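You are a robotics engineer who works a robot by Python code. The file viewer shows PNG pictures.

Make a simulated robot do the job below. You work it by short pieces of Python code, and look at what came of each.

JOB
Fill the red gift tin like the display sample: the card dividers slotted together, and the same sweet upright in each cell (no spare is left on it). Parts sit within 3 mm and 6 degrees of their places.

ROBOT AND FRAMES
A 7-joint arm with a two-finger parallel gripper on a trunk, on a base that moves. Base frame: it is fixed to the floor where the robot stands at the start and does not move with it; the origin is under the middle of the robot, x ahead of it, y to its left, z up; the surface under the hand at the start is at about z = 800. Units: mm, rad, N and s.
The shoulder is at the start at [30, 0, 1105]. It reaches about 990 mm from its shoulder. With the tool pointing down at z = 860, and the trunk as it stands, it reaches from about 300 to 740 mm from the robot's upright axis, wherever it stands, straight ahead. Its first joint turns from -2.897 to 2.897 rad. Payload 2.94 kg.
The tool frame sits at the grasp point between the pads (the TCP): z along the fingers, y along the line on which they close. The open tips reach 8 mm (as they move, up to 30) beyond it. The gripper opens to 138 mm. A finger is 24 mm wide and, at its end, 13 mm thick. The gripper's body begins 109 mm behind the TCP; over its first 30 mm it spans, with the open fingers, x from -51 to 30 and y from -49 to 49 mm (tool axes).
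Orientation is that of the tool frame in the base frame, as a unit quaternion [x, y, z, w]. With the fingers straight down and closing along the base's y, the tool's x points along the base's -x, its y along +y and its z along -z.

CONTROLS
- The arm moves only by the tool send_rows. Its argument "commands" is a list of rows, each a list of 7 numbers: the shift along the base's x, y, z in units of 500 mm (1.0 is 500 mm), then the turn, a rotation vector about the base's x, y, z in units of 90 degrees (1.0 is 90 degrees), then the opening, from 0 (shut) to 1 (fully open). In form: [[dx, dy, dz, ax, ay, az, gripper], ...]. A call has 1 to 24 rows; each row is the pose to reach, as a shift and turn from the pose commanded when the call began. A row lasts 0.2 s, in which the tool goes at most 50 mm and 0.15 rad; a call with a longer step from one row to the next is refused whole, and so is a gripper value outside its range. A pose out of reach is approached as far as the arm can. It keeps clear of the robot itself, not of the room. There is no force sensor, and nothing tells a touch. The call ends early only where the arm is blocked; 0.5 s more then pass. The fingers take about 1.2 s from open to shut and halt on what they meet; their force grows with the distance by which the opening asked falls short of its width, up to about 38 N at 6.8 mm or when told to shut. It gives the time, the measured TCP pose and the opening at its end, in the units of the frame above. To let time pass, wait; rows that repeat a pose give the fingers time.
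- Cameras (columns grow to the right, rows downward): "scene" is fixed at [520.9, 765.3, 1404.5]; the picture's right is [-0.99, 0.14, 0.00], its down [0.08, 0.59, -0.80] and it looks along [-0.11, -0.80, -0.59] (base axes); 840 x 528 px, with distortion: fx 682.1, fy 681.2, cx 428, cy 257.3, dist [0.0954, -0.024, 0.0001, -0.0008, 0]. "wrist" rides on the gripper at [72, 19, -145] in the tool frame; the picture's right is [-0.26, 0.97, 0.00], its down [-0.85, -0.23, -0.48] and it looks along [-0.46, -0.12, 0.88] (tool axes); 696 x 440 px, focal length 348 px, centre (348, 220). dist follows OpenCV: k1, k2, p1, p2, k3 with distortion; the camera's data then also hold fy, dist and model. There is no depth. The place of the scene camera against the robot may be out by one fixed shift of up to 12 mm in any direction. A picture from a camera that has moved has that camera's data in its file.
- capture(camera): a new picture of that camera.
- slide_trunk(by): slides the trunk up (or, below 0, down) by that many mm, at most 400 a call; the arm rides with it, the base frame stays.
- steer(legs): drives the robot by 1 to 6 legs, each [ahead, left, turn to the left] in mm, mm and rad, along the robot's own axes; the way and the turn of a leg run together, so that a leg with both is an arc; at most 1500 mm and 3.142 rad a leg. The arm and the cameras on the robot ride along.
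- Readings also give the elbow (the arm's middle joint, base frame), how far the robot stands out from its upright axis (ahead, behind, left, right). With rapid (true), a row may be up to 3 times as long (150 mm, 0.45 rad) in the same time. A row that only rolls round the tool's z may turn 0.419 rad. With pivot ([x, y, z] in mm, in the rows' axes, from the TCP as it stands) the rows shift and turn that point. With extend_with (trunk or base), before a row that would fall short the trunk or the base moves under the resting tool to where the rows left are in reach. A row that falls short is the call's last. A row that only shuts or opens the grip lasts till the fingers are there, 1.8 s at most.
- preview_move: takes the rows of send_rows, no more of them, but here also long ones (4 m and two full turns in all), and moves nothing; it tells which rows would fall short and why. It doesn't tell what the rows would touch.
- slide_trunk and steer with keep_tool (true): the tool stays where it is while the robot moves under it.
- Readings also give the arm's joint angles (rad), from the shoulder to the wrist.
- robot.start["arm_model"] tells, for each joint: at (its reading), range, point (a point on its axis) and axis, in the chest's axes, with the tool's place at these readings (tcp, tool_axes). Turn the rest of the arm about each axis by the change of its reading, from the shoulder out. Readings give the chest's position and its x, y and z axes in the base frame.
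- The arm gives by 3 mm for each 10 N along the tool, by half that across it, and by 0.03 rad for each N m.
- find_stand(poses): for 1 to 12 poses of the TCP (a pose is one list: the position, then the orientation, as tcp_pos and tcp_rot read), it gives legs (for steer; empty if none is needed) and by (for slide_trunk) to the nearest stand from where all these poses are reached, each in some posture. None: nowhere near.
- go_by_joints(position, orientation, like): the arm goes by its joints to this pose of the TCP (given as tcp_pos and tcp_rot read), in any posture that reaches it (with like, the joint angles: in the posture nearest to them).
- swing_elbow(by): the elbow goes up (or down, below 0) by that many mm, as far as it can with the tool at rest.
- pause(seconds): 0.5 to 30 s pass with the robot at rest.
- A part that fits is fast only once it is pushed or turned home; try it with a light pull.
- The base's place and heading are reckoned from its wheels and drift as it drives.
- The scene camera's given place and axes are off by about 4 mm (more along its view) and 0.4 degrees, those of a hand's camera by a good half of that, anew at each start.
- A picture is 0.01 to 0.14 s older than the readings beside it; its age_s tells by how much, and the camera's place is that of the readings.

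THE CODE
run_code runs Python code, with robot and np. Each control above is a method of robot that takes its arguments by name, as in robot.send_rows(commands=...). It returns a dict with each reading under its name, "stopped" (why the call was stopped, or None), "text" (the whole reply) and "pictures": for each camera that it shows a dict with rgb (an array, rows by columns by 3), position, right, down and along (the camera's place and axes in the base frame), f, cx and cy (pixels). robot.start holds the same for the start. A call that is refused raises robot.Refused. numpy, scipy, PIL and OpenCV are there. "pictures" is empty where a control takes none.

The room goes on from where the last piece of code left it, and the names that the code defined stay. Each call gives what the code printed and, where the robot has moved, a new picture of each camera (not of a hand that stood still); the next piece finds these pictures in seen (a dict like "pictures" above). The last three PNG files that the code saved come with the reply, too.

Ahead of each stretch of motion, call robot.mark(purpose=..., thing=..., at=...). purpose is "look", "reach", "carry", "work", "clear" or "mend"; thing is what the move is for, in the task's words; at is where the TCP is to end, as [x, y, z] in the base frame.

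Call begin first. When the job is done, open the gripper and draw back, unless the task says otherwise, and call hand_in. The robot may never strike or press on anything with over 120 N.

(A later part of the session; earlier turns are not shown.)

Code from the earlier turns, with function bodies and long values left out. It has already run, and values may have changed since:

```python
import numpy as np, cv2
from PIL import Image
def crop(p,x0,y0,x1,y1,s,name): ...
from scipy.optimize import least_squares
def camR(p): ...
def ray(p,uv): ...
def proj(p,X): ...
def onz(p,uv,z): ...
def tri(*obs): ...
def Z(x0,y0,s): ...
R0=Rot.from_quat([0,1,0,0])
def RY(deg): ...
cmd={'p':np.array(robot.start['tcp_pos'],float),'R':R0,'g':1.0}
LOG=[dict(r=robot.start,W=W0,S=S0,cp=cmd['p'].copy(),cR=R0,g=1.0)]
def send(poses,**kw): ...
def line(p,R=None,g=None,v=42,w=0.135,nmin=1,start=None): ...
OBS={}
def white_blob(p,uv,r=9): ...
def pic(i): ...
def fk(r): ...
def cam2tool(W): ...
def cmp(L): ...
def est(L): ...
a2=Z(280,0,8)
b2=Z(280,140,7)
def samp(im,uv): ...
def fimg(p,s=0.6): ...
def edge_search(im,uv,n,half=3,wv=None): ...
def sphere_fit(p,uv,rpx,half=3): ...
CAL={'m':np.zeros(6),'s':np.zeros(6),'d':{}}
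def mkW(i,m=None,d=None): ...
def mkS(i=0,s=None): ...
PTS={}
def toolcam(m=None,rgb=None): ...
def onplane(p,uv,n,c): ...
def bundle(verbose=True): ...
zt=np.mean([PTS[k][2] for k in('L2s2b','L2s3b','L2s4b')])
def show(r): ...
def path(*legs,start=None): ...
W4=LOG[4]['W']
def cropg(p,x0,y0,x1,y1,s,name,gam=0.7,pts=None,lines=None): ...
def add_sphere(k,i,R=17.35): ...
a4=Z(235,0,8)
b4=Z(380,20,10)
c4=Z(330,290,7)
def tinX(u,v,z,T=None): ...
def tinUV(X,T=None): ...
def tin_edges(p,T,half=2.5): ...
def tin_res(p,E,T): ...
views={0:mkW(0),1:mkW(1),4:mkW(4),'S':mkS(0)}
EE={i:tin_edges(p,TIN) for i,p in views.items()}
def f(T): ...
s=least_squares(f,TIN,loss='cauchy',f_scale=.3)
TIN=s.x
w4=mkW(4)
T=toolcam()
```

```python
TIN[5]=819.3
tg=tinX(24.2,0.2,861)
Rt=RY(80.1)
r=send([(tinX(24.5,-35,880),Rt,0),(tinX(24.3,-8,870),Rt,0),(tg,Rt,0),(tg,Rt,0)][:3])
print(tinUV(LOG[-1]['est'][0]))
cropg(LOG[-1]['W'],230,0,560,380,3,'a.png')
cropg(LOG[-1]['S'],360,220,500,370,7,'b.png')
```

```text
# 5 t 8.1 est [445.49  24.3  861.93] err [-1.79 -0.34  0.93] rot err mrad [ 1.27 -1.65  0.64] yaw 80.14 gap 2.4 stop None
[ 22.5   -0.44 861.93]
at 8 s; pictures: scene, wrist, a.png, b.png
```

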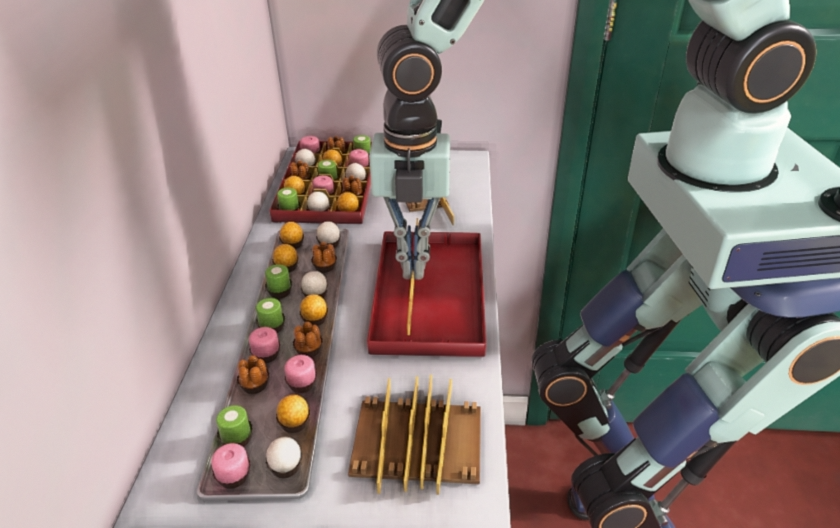

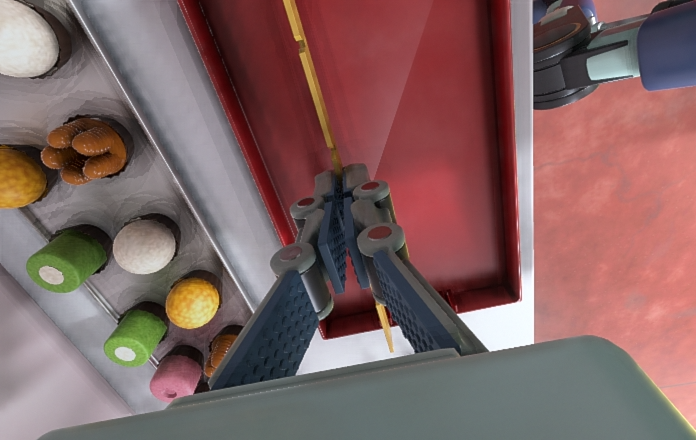

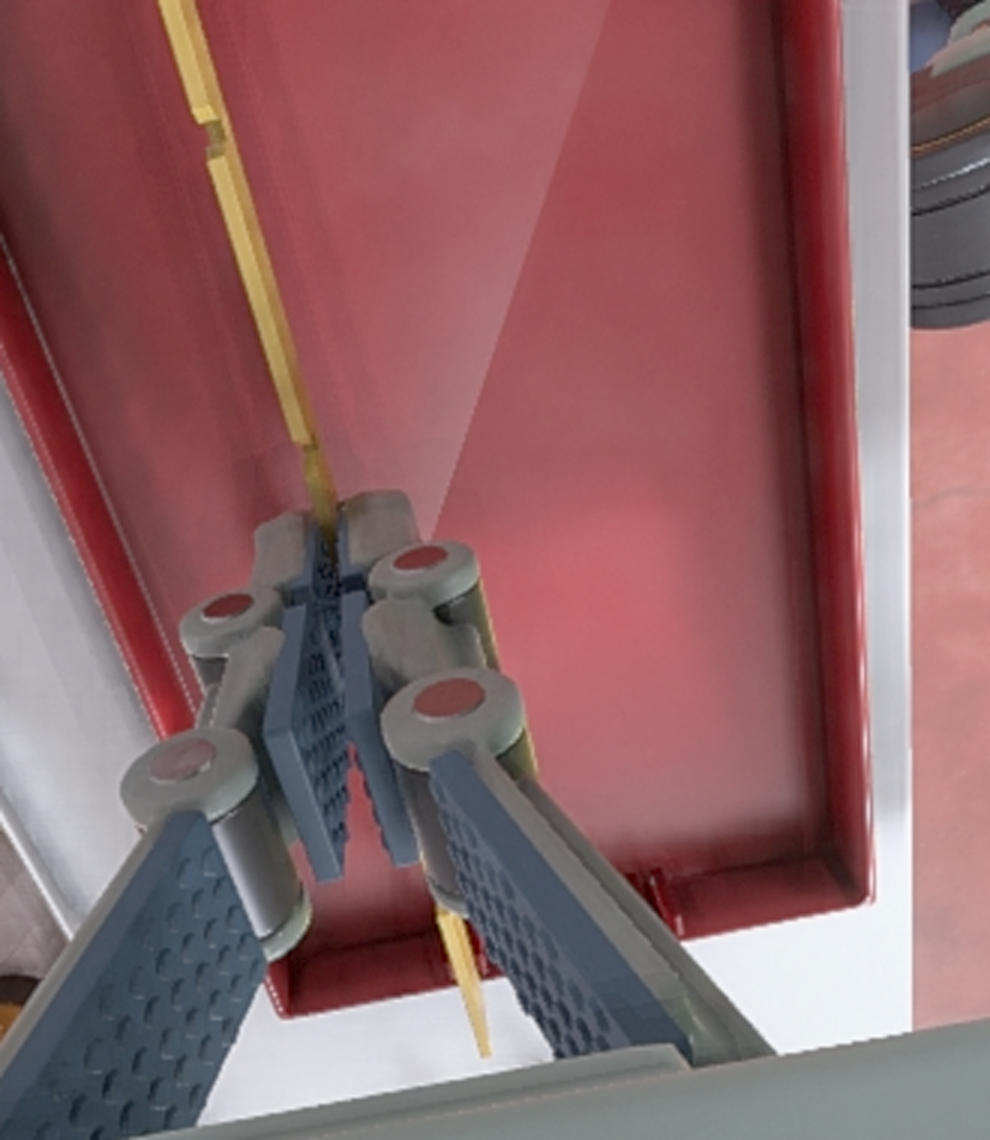

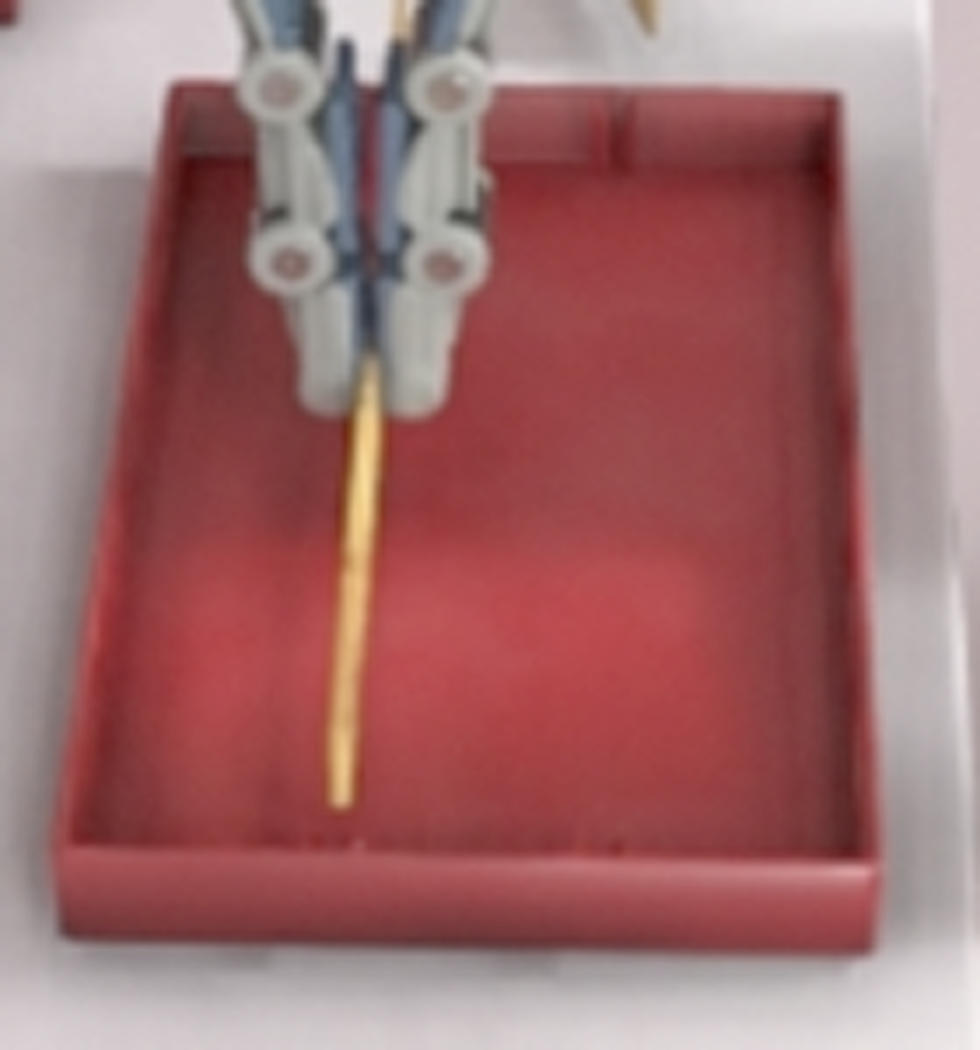

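```python
def sph_obs(p,X,R=17.35):
    uv=proj(p,X)[0]
    o,d=ray(p,uv);al=np.arcsin(R/np.linalg.norm(X-o))
    rp=min(np.arange(5,90,.25),key=lambda r_:abs(np.arccos(ray(p,(uv[0]+r_,uv[1]))[1]@d)-al))
    c,a,m=sphere_fit(p,uv,rp);return np.array(c),np.sin(a)*np.linalg.norm(X-o),m
def locate(i,keys=(),tin=True,pts=(),verbose=True):
    CAL['d'][i]=np.zeros(6);p=mkW(i);ob=list(pts)
    for k in keys:
        if k[0]=='g': ob.append((PTS[k],np.array(white_blob(p,proj(p,PTS[k])[0],18))))
        else:
            c,R,m=sph_obs(p,PTS[k])
            if abs(R-17.35)<.4 and m<.35: ob.append((PTS[k],c))
            elif verbose: print('reject',k,R,m)
    E=[e for e in tin_edges(p,TIN,4) if not e[2]] if tin else []
    def f(d):
        q=mkW(i,d=d);out=[d[:3]/.45,d[3:]/.8]
        for X,uv in ob: out.append((proj(q,X)[0]-uv)/.4)
        for x in tin_res(q,E,TIN): out.append(x/(.2*np.sqrt(len(x)/2)))
        return np.concatenate(out)
    s=least_squares(f,np.zeros(6),loss='soft_l1');CAL['d'][i]=s.x;q=mkW(i)
    if verbose:
        print('d',s.x,'pts',[np.round(proj(q,X)[0]-uv,1).tolist() for X,uv in ob],[(e[:2],len(x),np.round([np.median(x[:len(x)//3]),np.median(x[-len(x)//3:])],2).tolist()) for e,x in zip(E,tin_res(q,E,TIN))])
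        print('tcp',q['tp'],'in tin',tinUV(q['tp']),'yaw,pitch,roll',(q['tR']*R0.inv()).as_euler('zyx',degrees=True))
    return q
TIN[5]=818.9
q=locate(5,['wT2','oT3','gT1','gT2','oT2'])
for x in(119.5,-119): print(tinUV(q['tp']+q['tR'].apply([x,0,35.3])))
def ldiv(q,x0=.2,zt=15.3):
    c=[[x0+sx*119.2,y,z] for sx,y,z in [(1,-1.2,zt),(-1,-1.2,zt),(-1,1.2,zt),(-1,1.2,zt+20),(1,1.2,zt+20)]]
    return q['tp']+q['tR'].apply(c)
gl=lambda p:[proj(p,tinX([u,u],[v*119.8,v*114],818)) for u in(20.1,28.3,-20.1,-28.3) for v in(1,-1)]
cropg(q,350,280,470,365,12,'a.png',lines=gl(q)+[proj(q,ldiv(q))])
s5=mkS(5)
cropg(s5,385,310,465,360,16,'b.png',lines=gl(s5)+[proj(s5,ldiv(q))])
```

```text
d [-0.23 -0.11 -0.43  0.13  1.43 -0.2 ] pts [[0.0, -0.0], [0.4, -0.2], [0.2, -0.1], [0.1, -0.0], [-0.1, -0.2]] [((0, 1), 8, [-0.15, -0.08]), ((0, -1), 37, [0.15, -0.09]), ((1, 1), 25, [-0.19, 0.09])]
tcp [445.26  24.19 861.5 ] in tin [ 22.29  -0.59 861.5 ] yaw,pitch,roll [80.12 -0.01  0.08]
[  22.15 -120.04  826.03]
[ 22.43 118.46 826.36]
at 8 s; pictures: a.png, b.png
```

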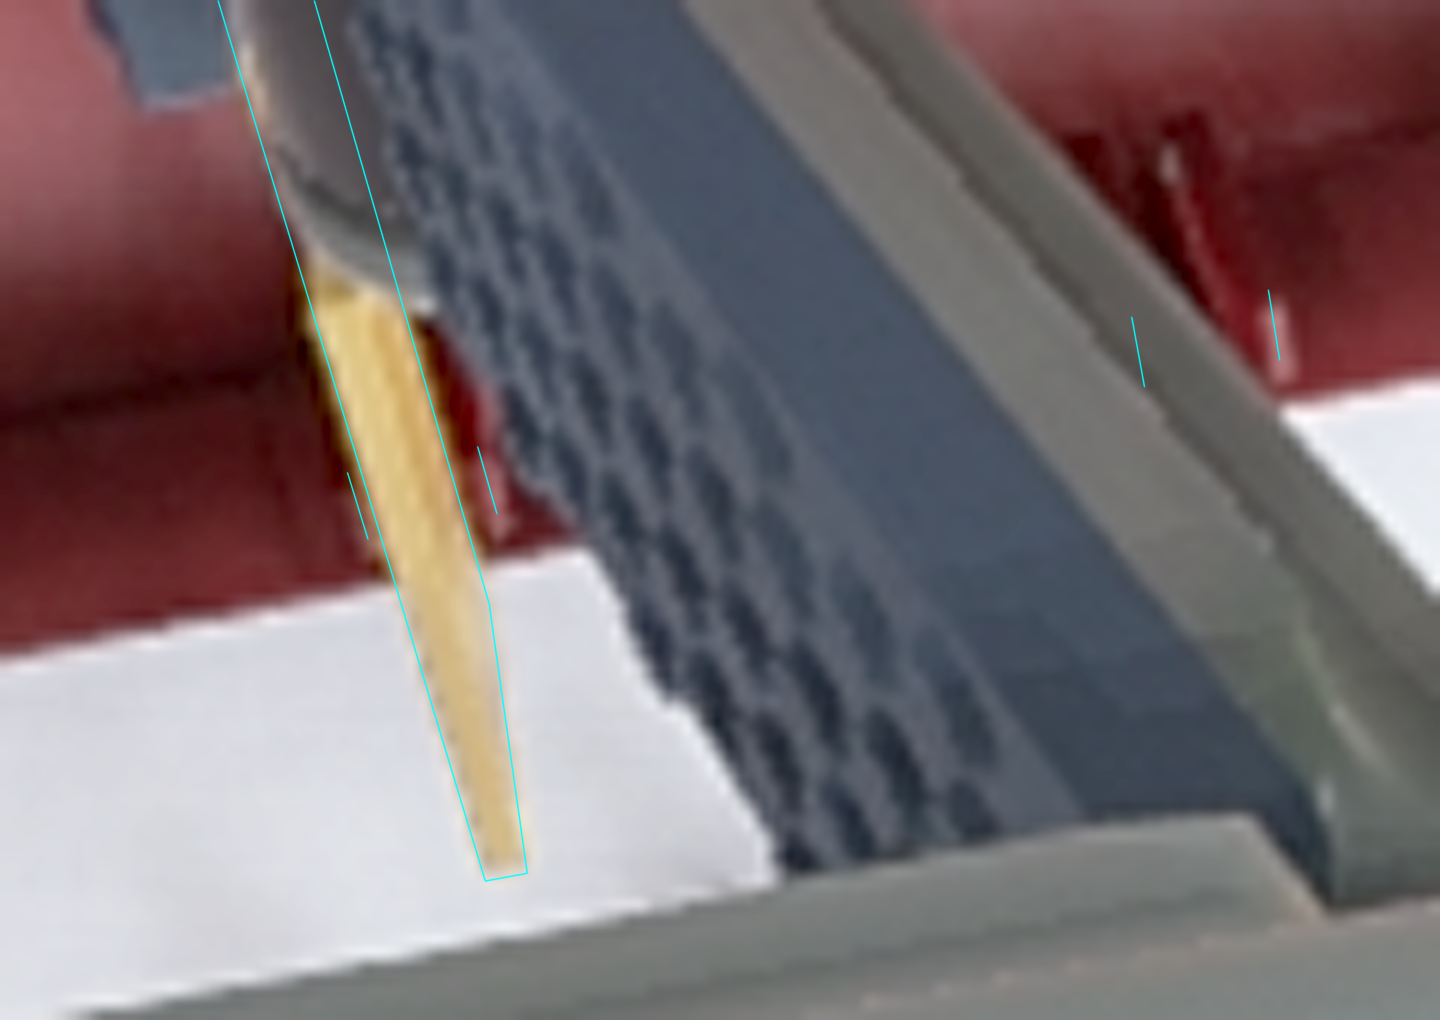

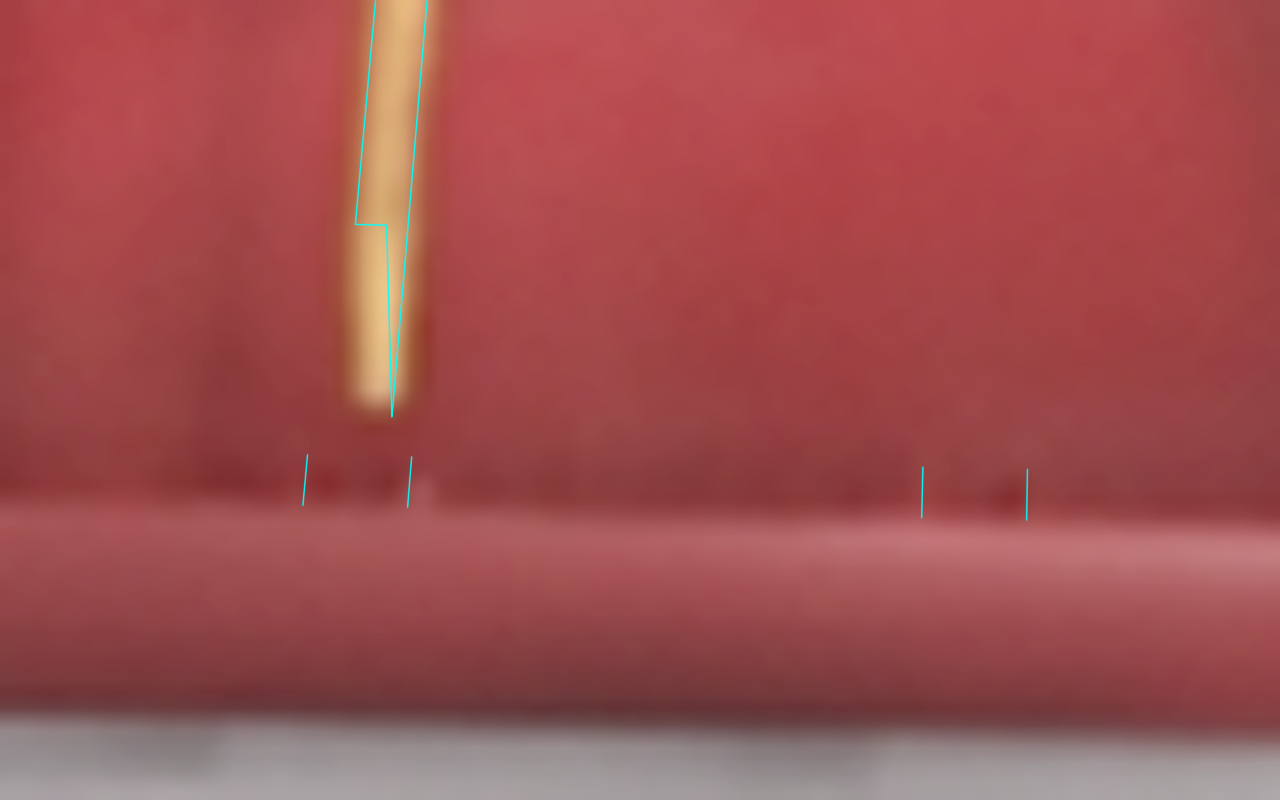

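```python
robot.mark(purpose='carry',thing='first long card divider',at=[447.2,24.7,834])
Rt=RY(80.18)
r=send([(tinX(25.8,0.8,857),Rt,0),(tinX(25.8,0.8,852),Rt,0),(tinX(25.8,0.8,847),Rt,0)])
i=len(LOG)-1
q=locate(i,['wT2','oT3','gT1','gT2'])
cropg(q,350,280,470,365,10,'a.png',lines=gl(q)+[proj(q,ldiv(q))])
s5=mkS(i)
cropg(s5,365,210,495,360,7,'b.png')
```

```text
# 6 t 9.0 est [448.39  25.3  847.12] err [-0.56  0.34  0.12] rot err mrad [ 0.73 -0.38 -0.84] yaw 80.13 gap 2.4 stop None
d [-0.46 -0.14 -0.49  0.26  0.49 -0.19] pts [[-0.2, -0.0], [0.1, -0.2], [0.3, -0.1], [-0.2, 0.0]] [((0, 1), 18, [0.07, 0.0]), ((0, -1), 35, [0.19, -0.05]), ((1, 1), 27, [-0.13, 0.06])]
tcp [447.93  25.16 846.63] in tin [ 24.76   0.82 846.63] yaw,pitch,roll [80.12  0.01  0.06]
at 9 s; pictures: scene, wrist, a.png, b.png
```

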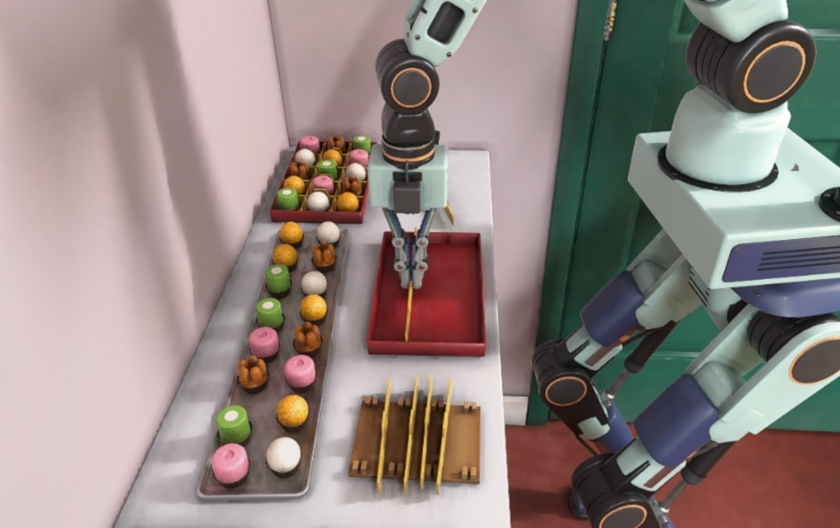

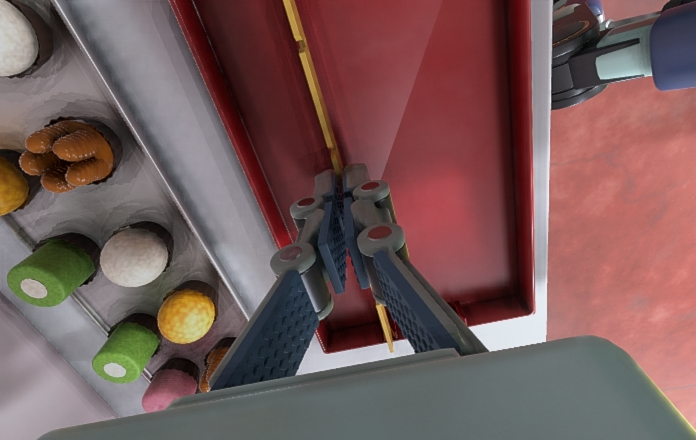

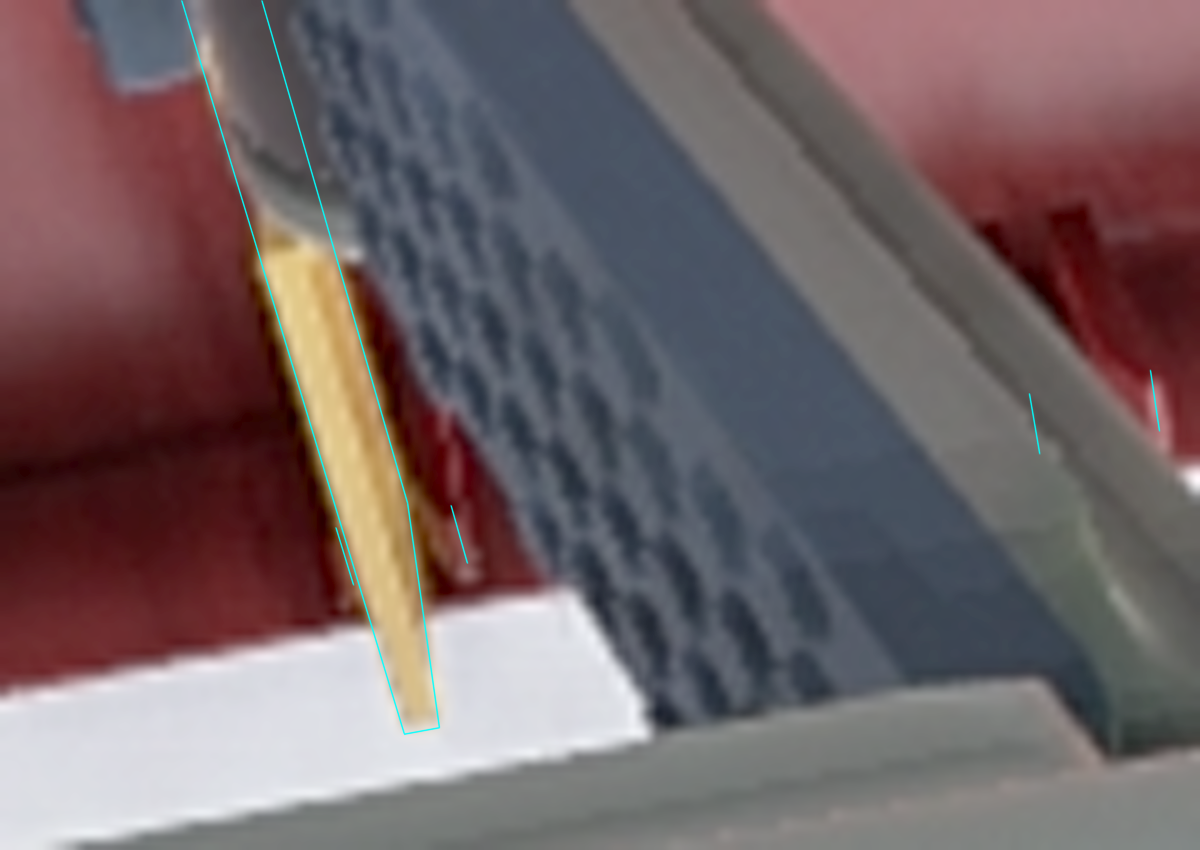

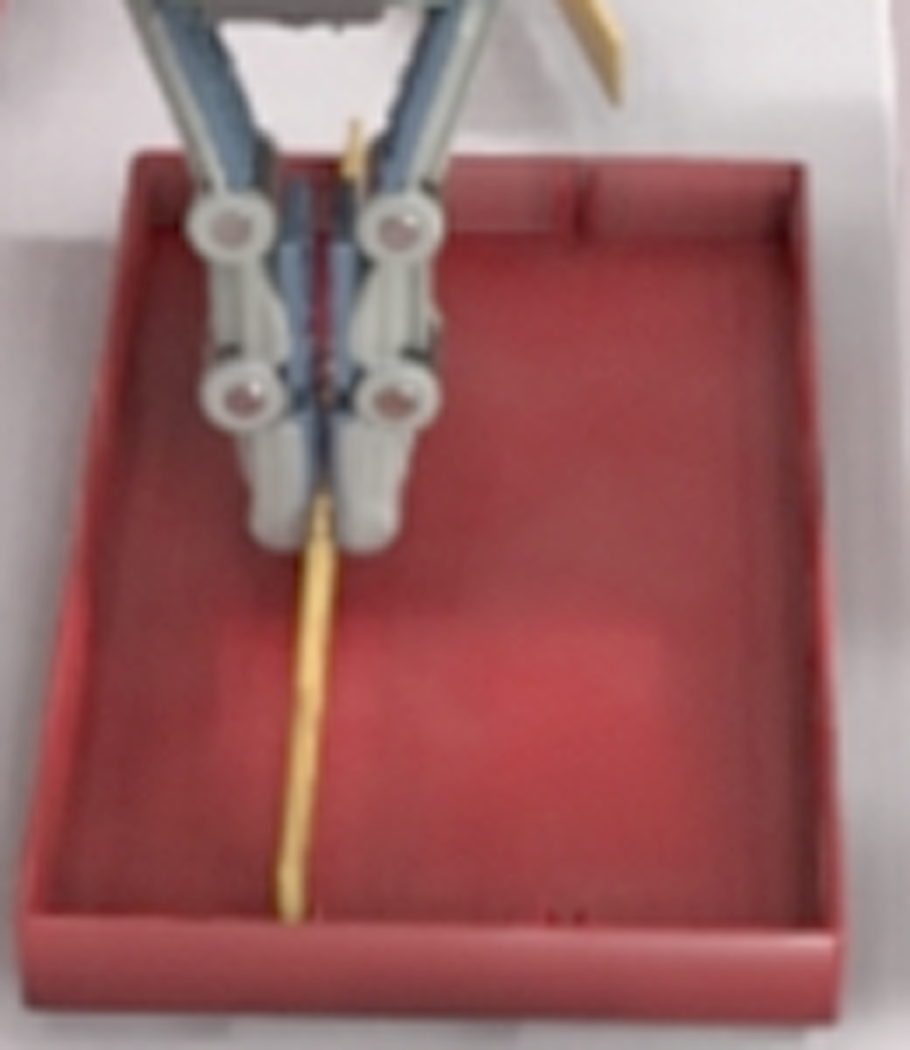

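```python
r=send([(tinX(25.3,0.3,841),Rt,0),(tinX(25.2,0.2,836),Rt,0),(tinX(25.2,0.2,832.5),Rt,0)])
i=len(LOG)-1
q=locate(i,['wT2','oT3','gT1','gT2'])
cropg(q,270,0,480,380,3.5,'a.png',lines=gl(q)+[proj(q,ldiv(q))])
s5=mkS(i)
cropg(s5,365,210,495,360,7,'b.png')
```

```text
# 7 t 9.9 est [447.75  25.21 834.31] err [-0.51  0.74  1.81] rot err mrad [ 0.73 -1.81 -0.4 ] yaw 80.16 gap 2.4 stop None
d [-0.39 -0.15  0.15  0.27  0.54 -0.72] pts [[-0.2, 0.0], [0.2, -0.3], [0.1, -0.1], [-0.2, -0.0]] [((0, 1), 24, [-0.01, -0.01]), ((0, -1), 43, [-0.08, 0.01]), ((1, 1), 28, [-0.18, 0.03])]
tcp [447.37  25.06 834.46] in tin [ 24.22   0.62 834.46] yaw,pitch,roll [80.12 -0.07  0.06]
at 10 s; pictures: scene, wrist, a.png, b.png
```

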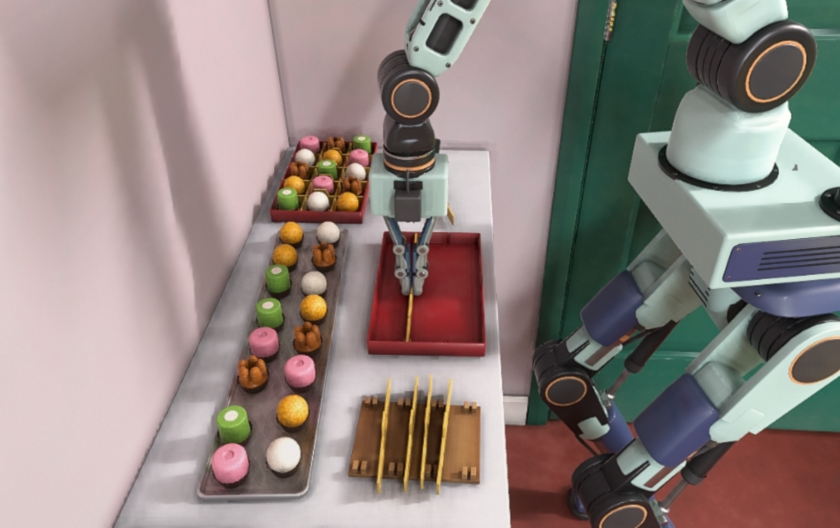

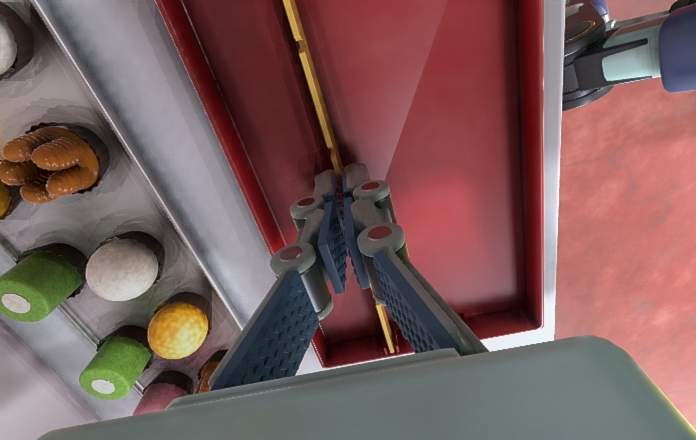

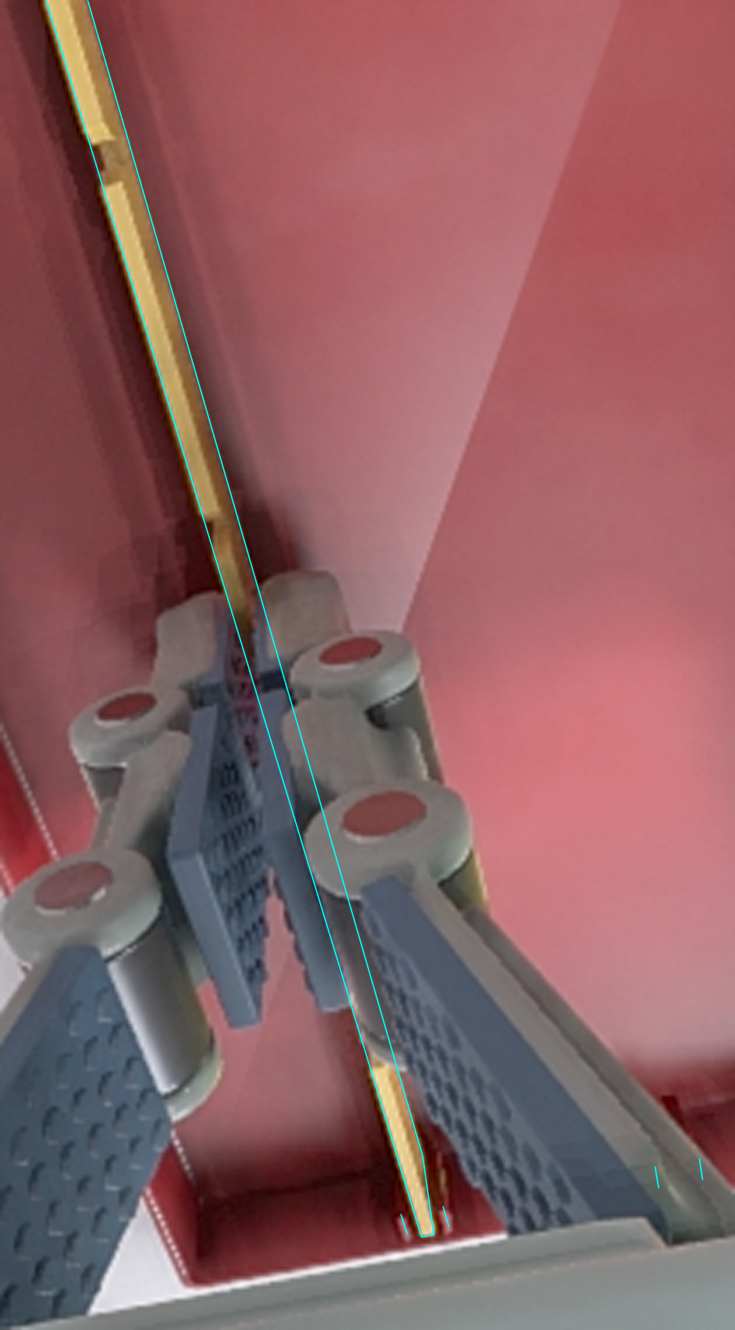

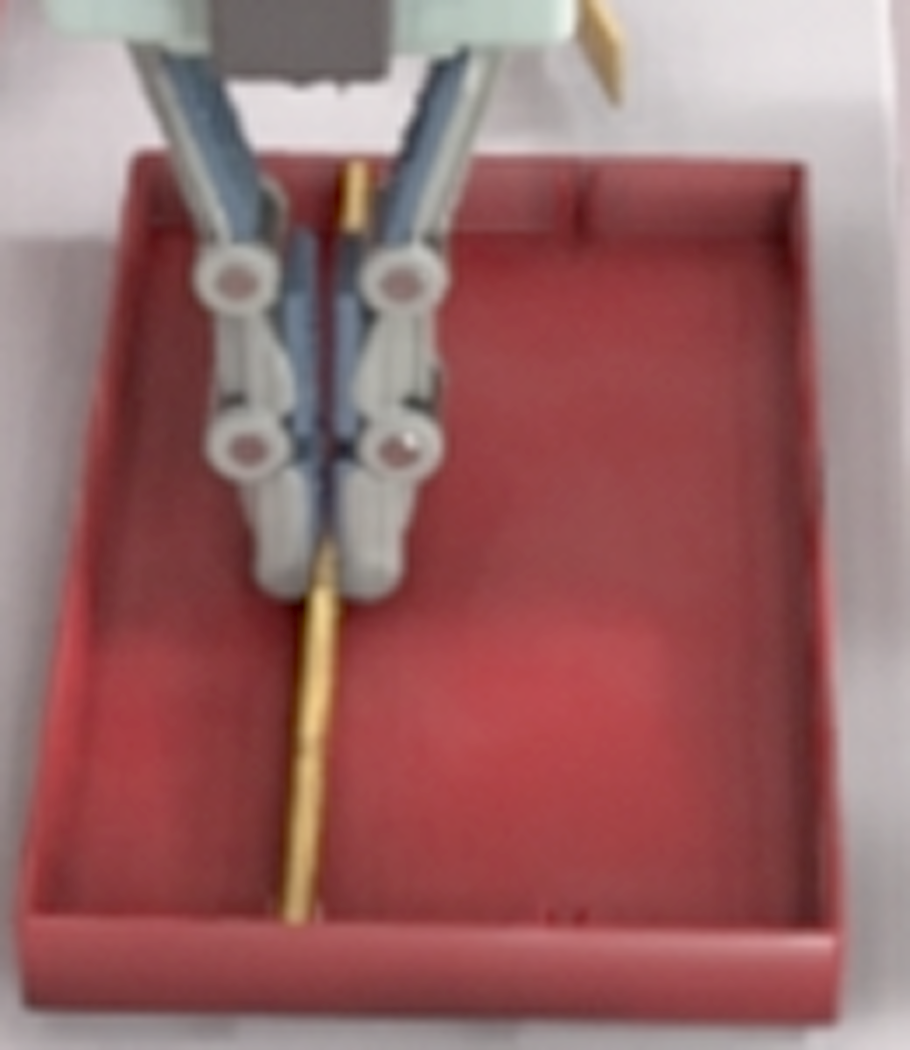

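```python
w3=mkW(3);a3=Z(220,0,3.5)
X=np.array([onz(w3,a3(*u),822.1) for u in [(629,22),(640,72),(700,430),(712,475),(755,740),(765,778),(797,987),(803,1015)]])
print(X,X.mean(0)); 
w2=mkW(2);X2=np.array([onz(w2,u,822.1) for u in [a2(832,150),a2(858,243),a2(963,830),a2(980,897),b2(932,220),b2(945,277)]]);print(X2)
d=X[-2:].mean(0)-X[:2].mean(0);ang=np.degrees(np.arctan2(-d[0],d[1]));print(ang,np.linalg.norm(d))
cL1=X.mean(0)
robot.mark(purpose='clear',thing='first long card divider',at=tinX(24.6,0,880).tolist())
r=send([(cmd['p'],Rt,.1),(tinX(24.8,0,850),Rt,.12),(tinX(24,-5,880),Rt,.14)])
robot.mark(purpose='reach',thing='second long card divider',at=[cL1[0],cL1[1],836])
r=send(path(dict(p=[cL1[0]+2,cL1[1]+12,885],R=RY(90+ang),g=.15),dict(p=[cL1[0],cL1[1],868])))
cropg(LOG[-1]['W'],220,0,520,360,3.5,'a.png')
cropg(LOG[-1]['S'],365,210,495,360,7,'b.png')
```

```text
[[ 388.13 -322.33  822.1 ]
 [ 387.21 -317.19  822.1 ]
 [ 382.11 -274.95  822.1 ]
 [ 380.78 -268.72  822.1 ]
 [ 375.96 -227.63  822.1 ]
 [ 374.59 -220.86  822.1 ]
 [ 370.01 -179.68  822.1 ]
 [ 369.04 -173.47  822.1 ]] [ 378.48 -248.1   822.1 ]
[[ 388.29 -322.76  822.1 ]
 [ 386.91 -316.61  822.1 ]
 [ 381.93 -274.15  822.1 ]
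 [ 380.89 -268.72  822.1 ]
 [ 375.93 -226.96  822.1 ]
 [ 374.9  -220.63  822.1 ]]
7.222793301531348 144.32395241092001
# 8 t 11.6 est [446.05  19.07 879.73] err [-0.14 -0.48 -0.27] rot err mrad [ 0.99 -2.33 -0.92] yaw 80.13 gap 18.8 stop None
# 9 t 13.8 est [ 378.11 -249.9   867.49] err [-0.37 -1.8  -0.51] rot err mrad [-2.17 -2.65 -0.64] yaw 97.19 gap 20.0 stop None
at 14 s; pictures: scene, wrist, a.png, b.png
```

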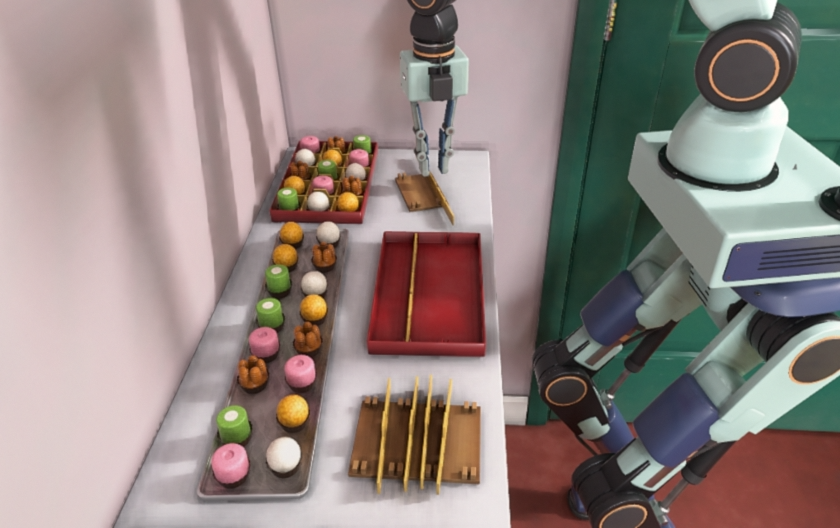

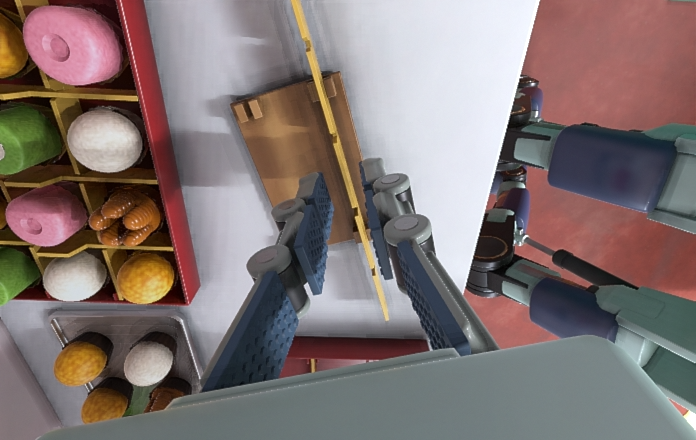

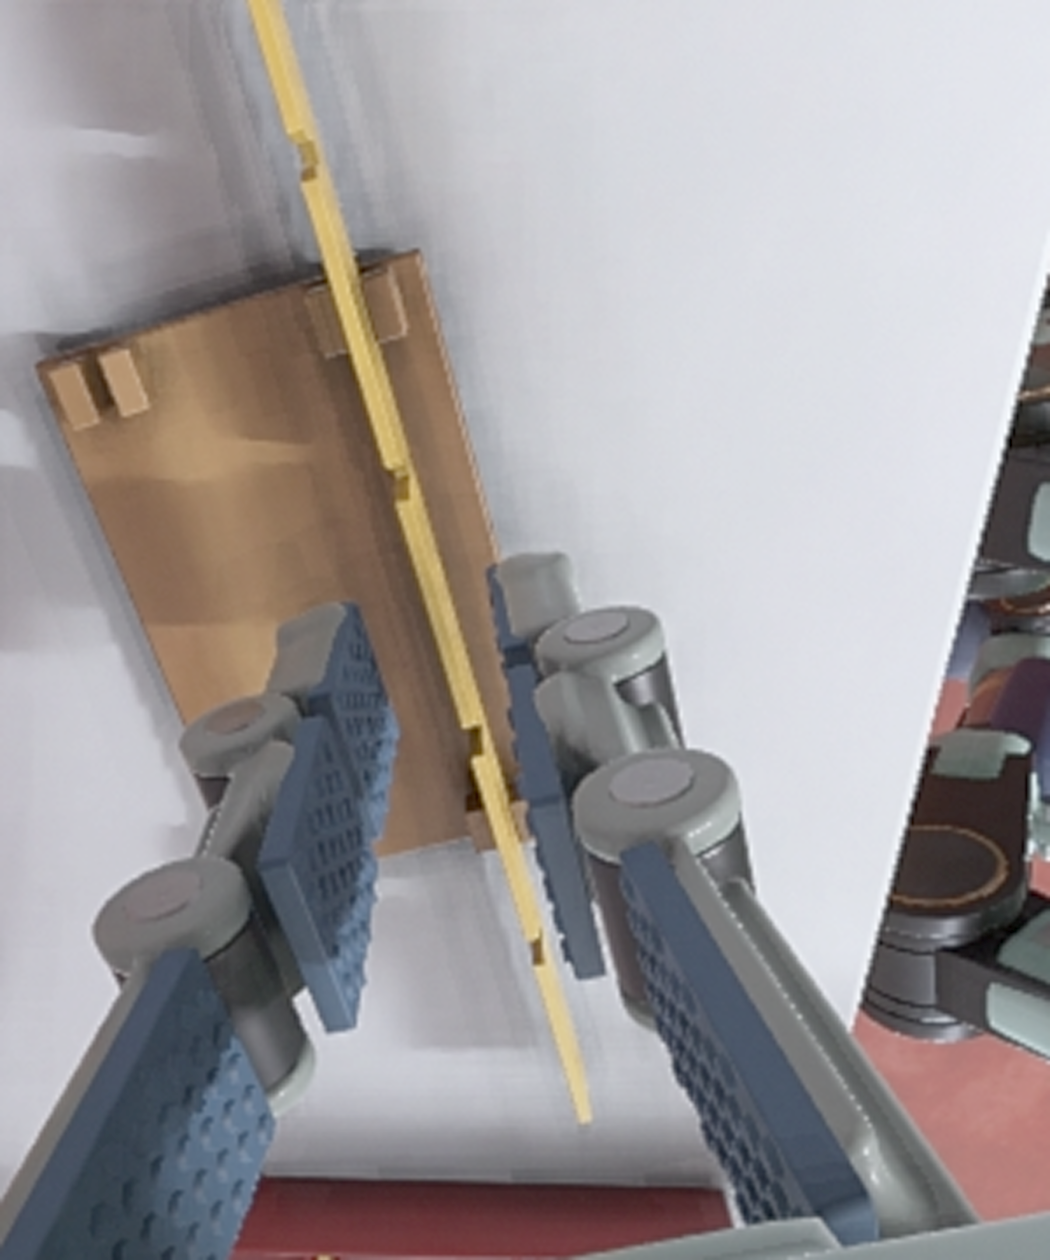

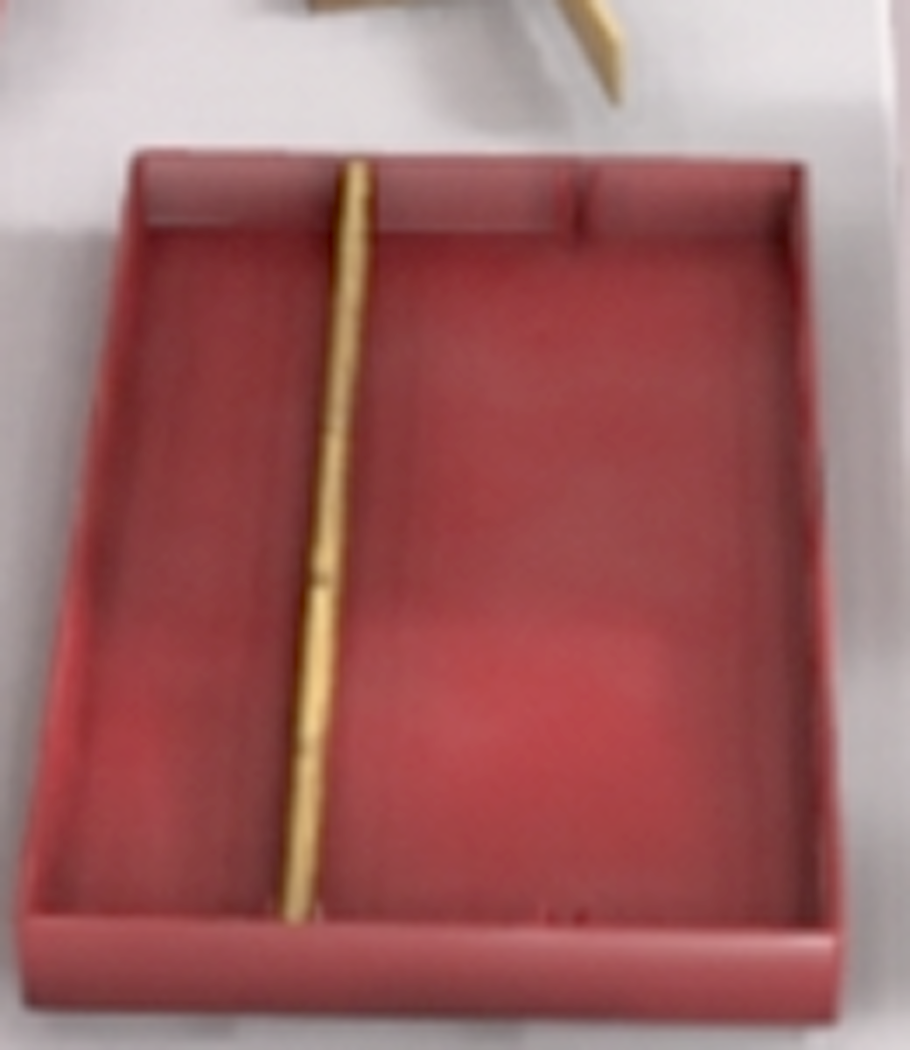

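```python
Rg=cmd['R']
r=send([([378.7,-247.4,848],Rg,.13),([378.7,-247.4,837],Rg,.12),([378.7,-247.4,837],Rg,0)])
assert 1<r['finger_gap']<4
robot.mark(purpose='carry',thing='second long card divider',at=tinX(-24.2,0,834).tolist())
r=send(path(dict(p=[378.7,-247.4,851]),dict(p=[379,-240,880]),dict(p=tinX(-23.5,-35,880),R=Rt),dict(p=tinX(-23.3,-8,870)),dict(p=tinX(-23.2,0.4,861))))
i=len(LOG)-1
q=locate(i,['wT2','oT3','gT1','gT2','oT2','wT1'])
zt=LOG[i-1]['est'][0][2]-822.1;print(zt)
cropg(q,270,0,400,190,6,'c.png',lines=[proj(q,ldiv(q,zt=zt))]+[proj(q,q['tp']+q['tR'].apply([[x+s*3.1,-2,zt],[x+s*3.1,2,zt]])) for x in(24.2,72.6) for s in(1,-1)])
cropg(q,350,280,470,365,10,'a.png',lines=gl(q)+[proj(q,ldiv(q,zt=zt))])
```

```text
# 10 t 15.3 est [ 378.68 -247.56  837.49] err [-0.02 -0.16  0.49] rot err mrad [ 0.39 -1.32  0.78] yaw 97.27 gap 2.2 stop None
# 11 t 17.8 est [399.91  33.56 859.44] err [-0.69  0.64 -1.56] rot err mrad [1.05 1.48 0.13] yaw 80.19 gap 2.2 stop None
Traceback (most recent call last):
  File "code25", line 8, in <module>
    q=locate(i,['wT2','oT3','gT1','gT2','oT2','wT1'])
  File "code21", line 10, in locate
    if k[0]=='g': ob.append((PTS[k],np.array(white_blob(p,proj(p,PTS[k])[0],18))))
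                                             ~~~~~~~~~~^^^^^^^^^^^^^^^^^^^^^^^^
  File "code7", line 13, in white_blob
    hi=b[v-y0,u-x0]; lo=np.percentile(b,15)
       ~^^^^^^^^^^^
IndexError: index -17 is out of bounds for axis 1 with size 2
at 18 s; pictures: scene, wrist
```

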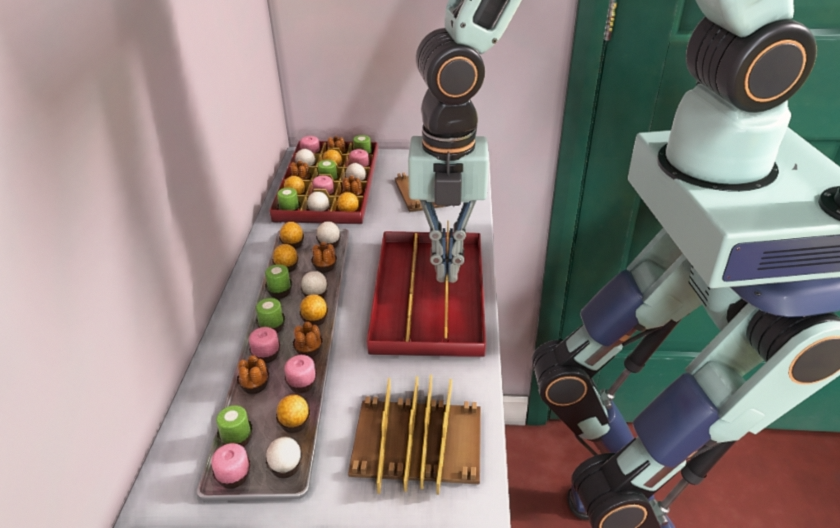

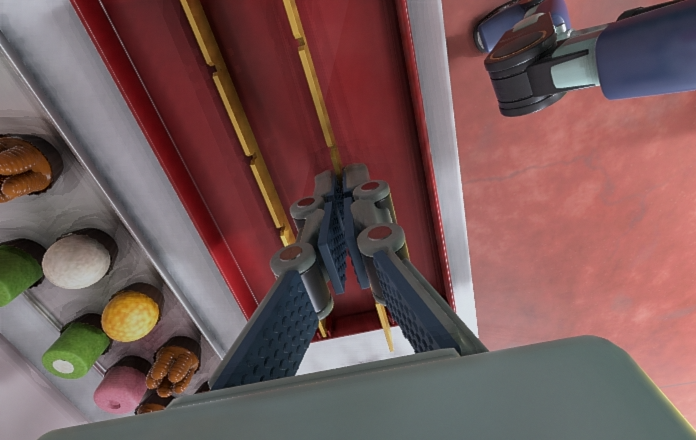

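```python
q=locate(i,['wT2','oT3','gT2'])
zt=LOG[i-1]['est'][0][2]-822.1;print(zt)
cropg(q,270,0,400,190,6,'c.png',lines=[proj(q,ldiv(q,zt=zt))]+[proj(q,q['tp']+q['tR'].apply([[x+s*3.1,-2,zt],[x+s*3.1,2,zt]])) for x in(24.2,72.6) for s in(1,-1)])
cropg(q,300,280,470,365,8,'a.png',lines=gl(q)+[proj(q,ldiv(q,zt=zt))])
```

```text
d [-0.3   0.68 -0.2   0.5   0.19 -0.24] pts [[0.1, -0.2], [0.2, -0.3], [-0.2, 0.1]] [((0, 1), 51, [0.15, -0.03]), ((0, -1), 34, [0.14, 0.09]), ((1, 1), 18, [0.02, -0.1])]
tcp [399.62  34.24 859.23] in tin [-24.4    1.53 859.23] yaw,pitch,roll [80.17  0.1   0.09]
15.390652292090977
at 18 s; pictures: c.png, a.png
```

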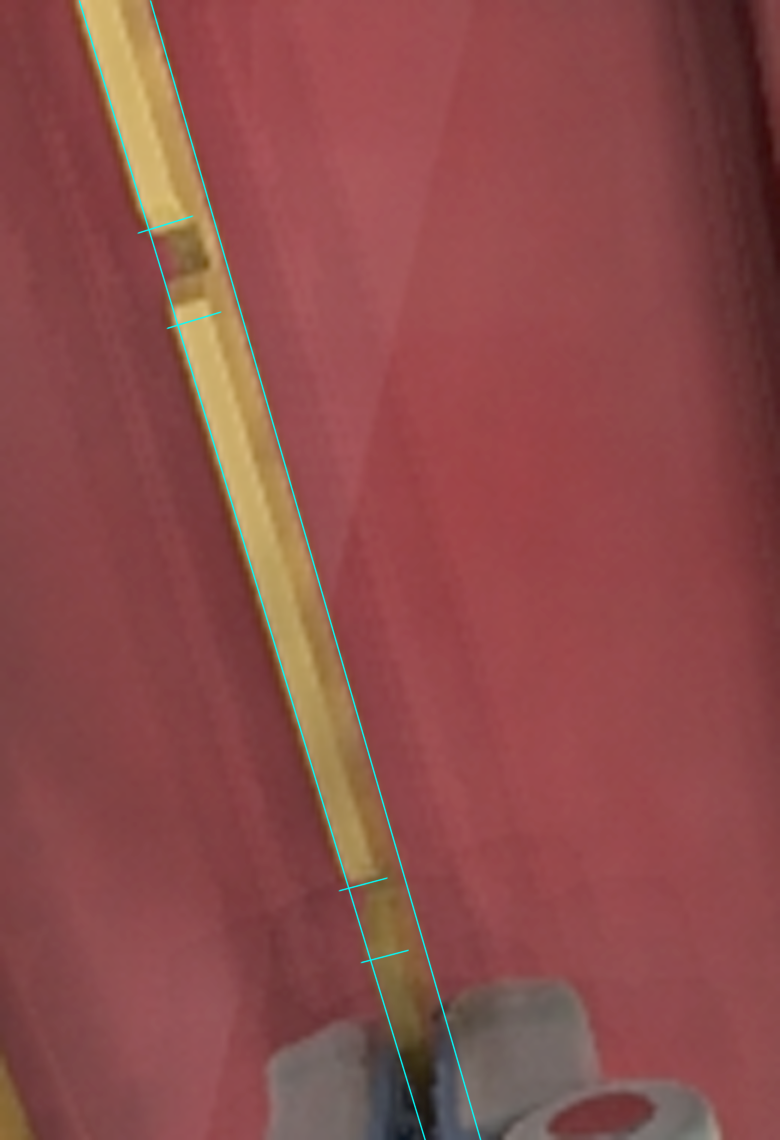

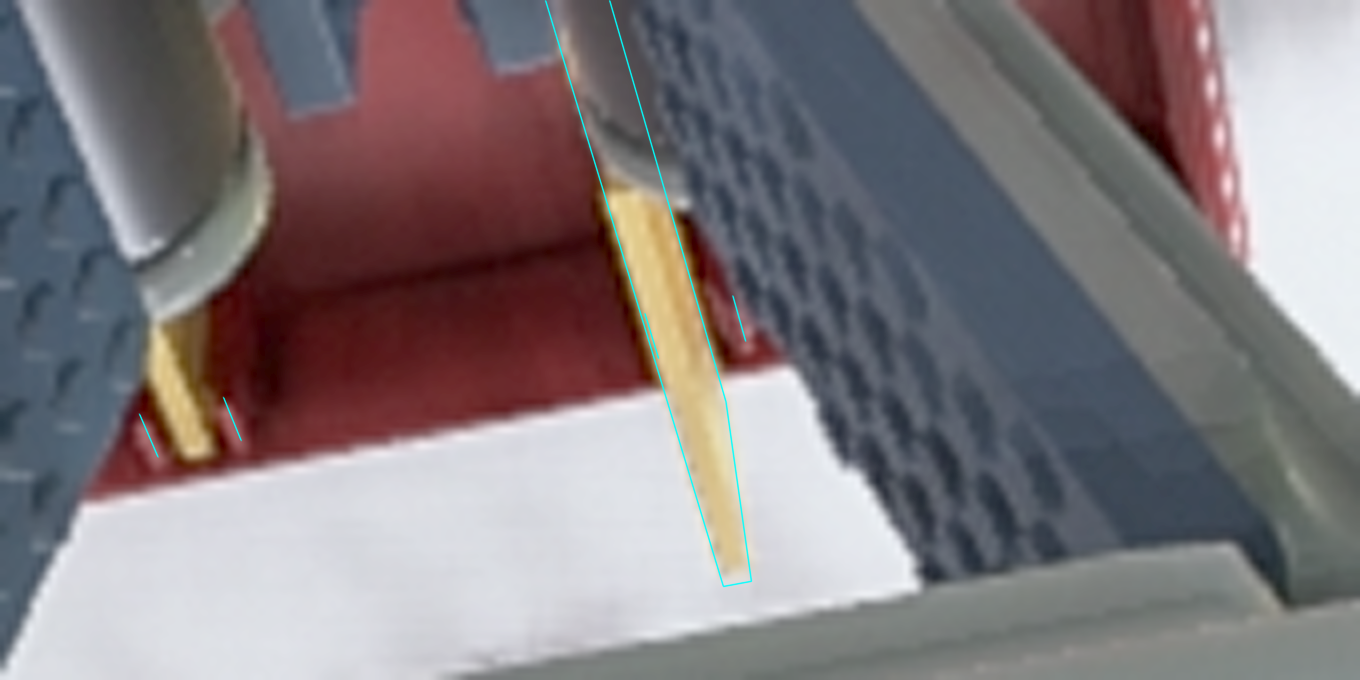

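```python
r=send([(tinX(-23.2,-.1,856),Rt,0),(tinX(-23.2,-.1,851.5),Rt,0),(tinX(-23.2,-.1,847),Rt,0)])
i=len(LOG)-1
q=locate(i,['wT2','oT3','gT2'])
def endshift(i,j):
    a=LOG[i]['W']['rgb'][0:60,280:312].astype(float);b=LOG[j]['W']['rgb'][0:60,280:312].astype(float)
    ya=a[...,1]>110;yb=b[...,1]>110;return (ya^yb).sum(),ya.sum()
print(endshift(i,i-1))
if q['tp'][2]<848.3 and np.abs((q['tR']*Rt.inv()).as_rotvec()).max()<.006:
    du=-24.2-tinUV(q['tp'])[0];dv=0.8-tinUV(q['tp'])[1];du,dv=np.clip([du,dv],-.7,.7)
    r=send([(tinX(-23.2+du,-.1+dv,z),Rt,0) for z in(841,836,832.7)])
    i=len(LOG)-1
    q=locate(i,['wT2','oT3','gT2'])
cropg(q,270,0,480,380,3.5,'a.png',lines=gl(q)+[proj(q,ldiv(q))])
cropg(mkS(i),365,210,495,360,7,'b.png')
```

```text
# 12 t 18.8 est [399.15  31.66 847.99] err [-1.36 -0.76  0.99] rot err mrad [-15.31   3.72   0.11] yaw 80.19 gap 2.2 stop None
d [ 0.57  1.15  0.13  0.51  0.04 -0.17] pts [[0.1, -0.1], [0.2, -0.2], [-0.1, 0.1]] [((0, 1), 50, [0.1, -0.05]), ((0, -1), 32, [0.16, 0.06]), ((1, 1), 21, [-0.05, -0.12])]
tcp [399.73  32.81 848.12] in tin [-24.04   0.15 848.12] yaw,pitch,roll [80.18  0.22 -0.85]
(np.int64(165), np.int64(456))
at 19 s; pictures: scene, wrist, a.png, b.png
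```

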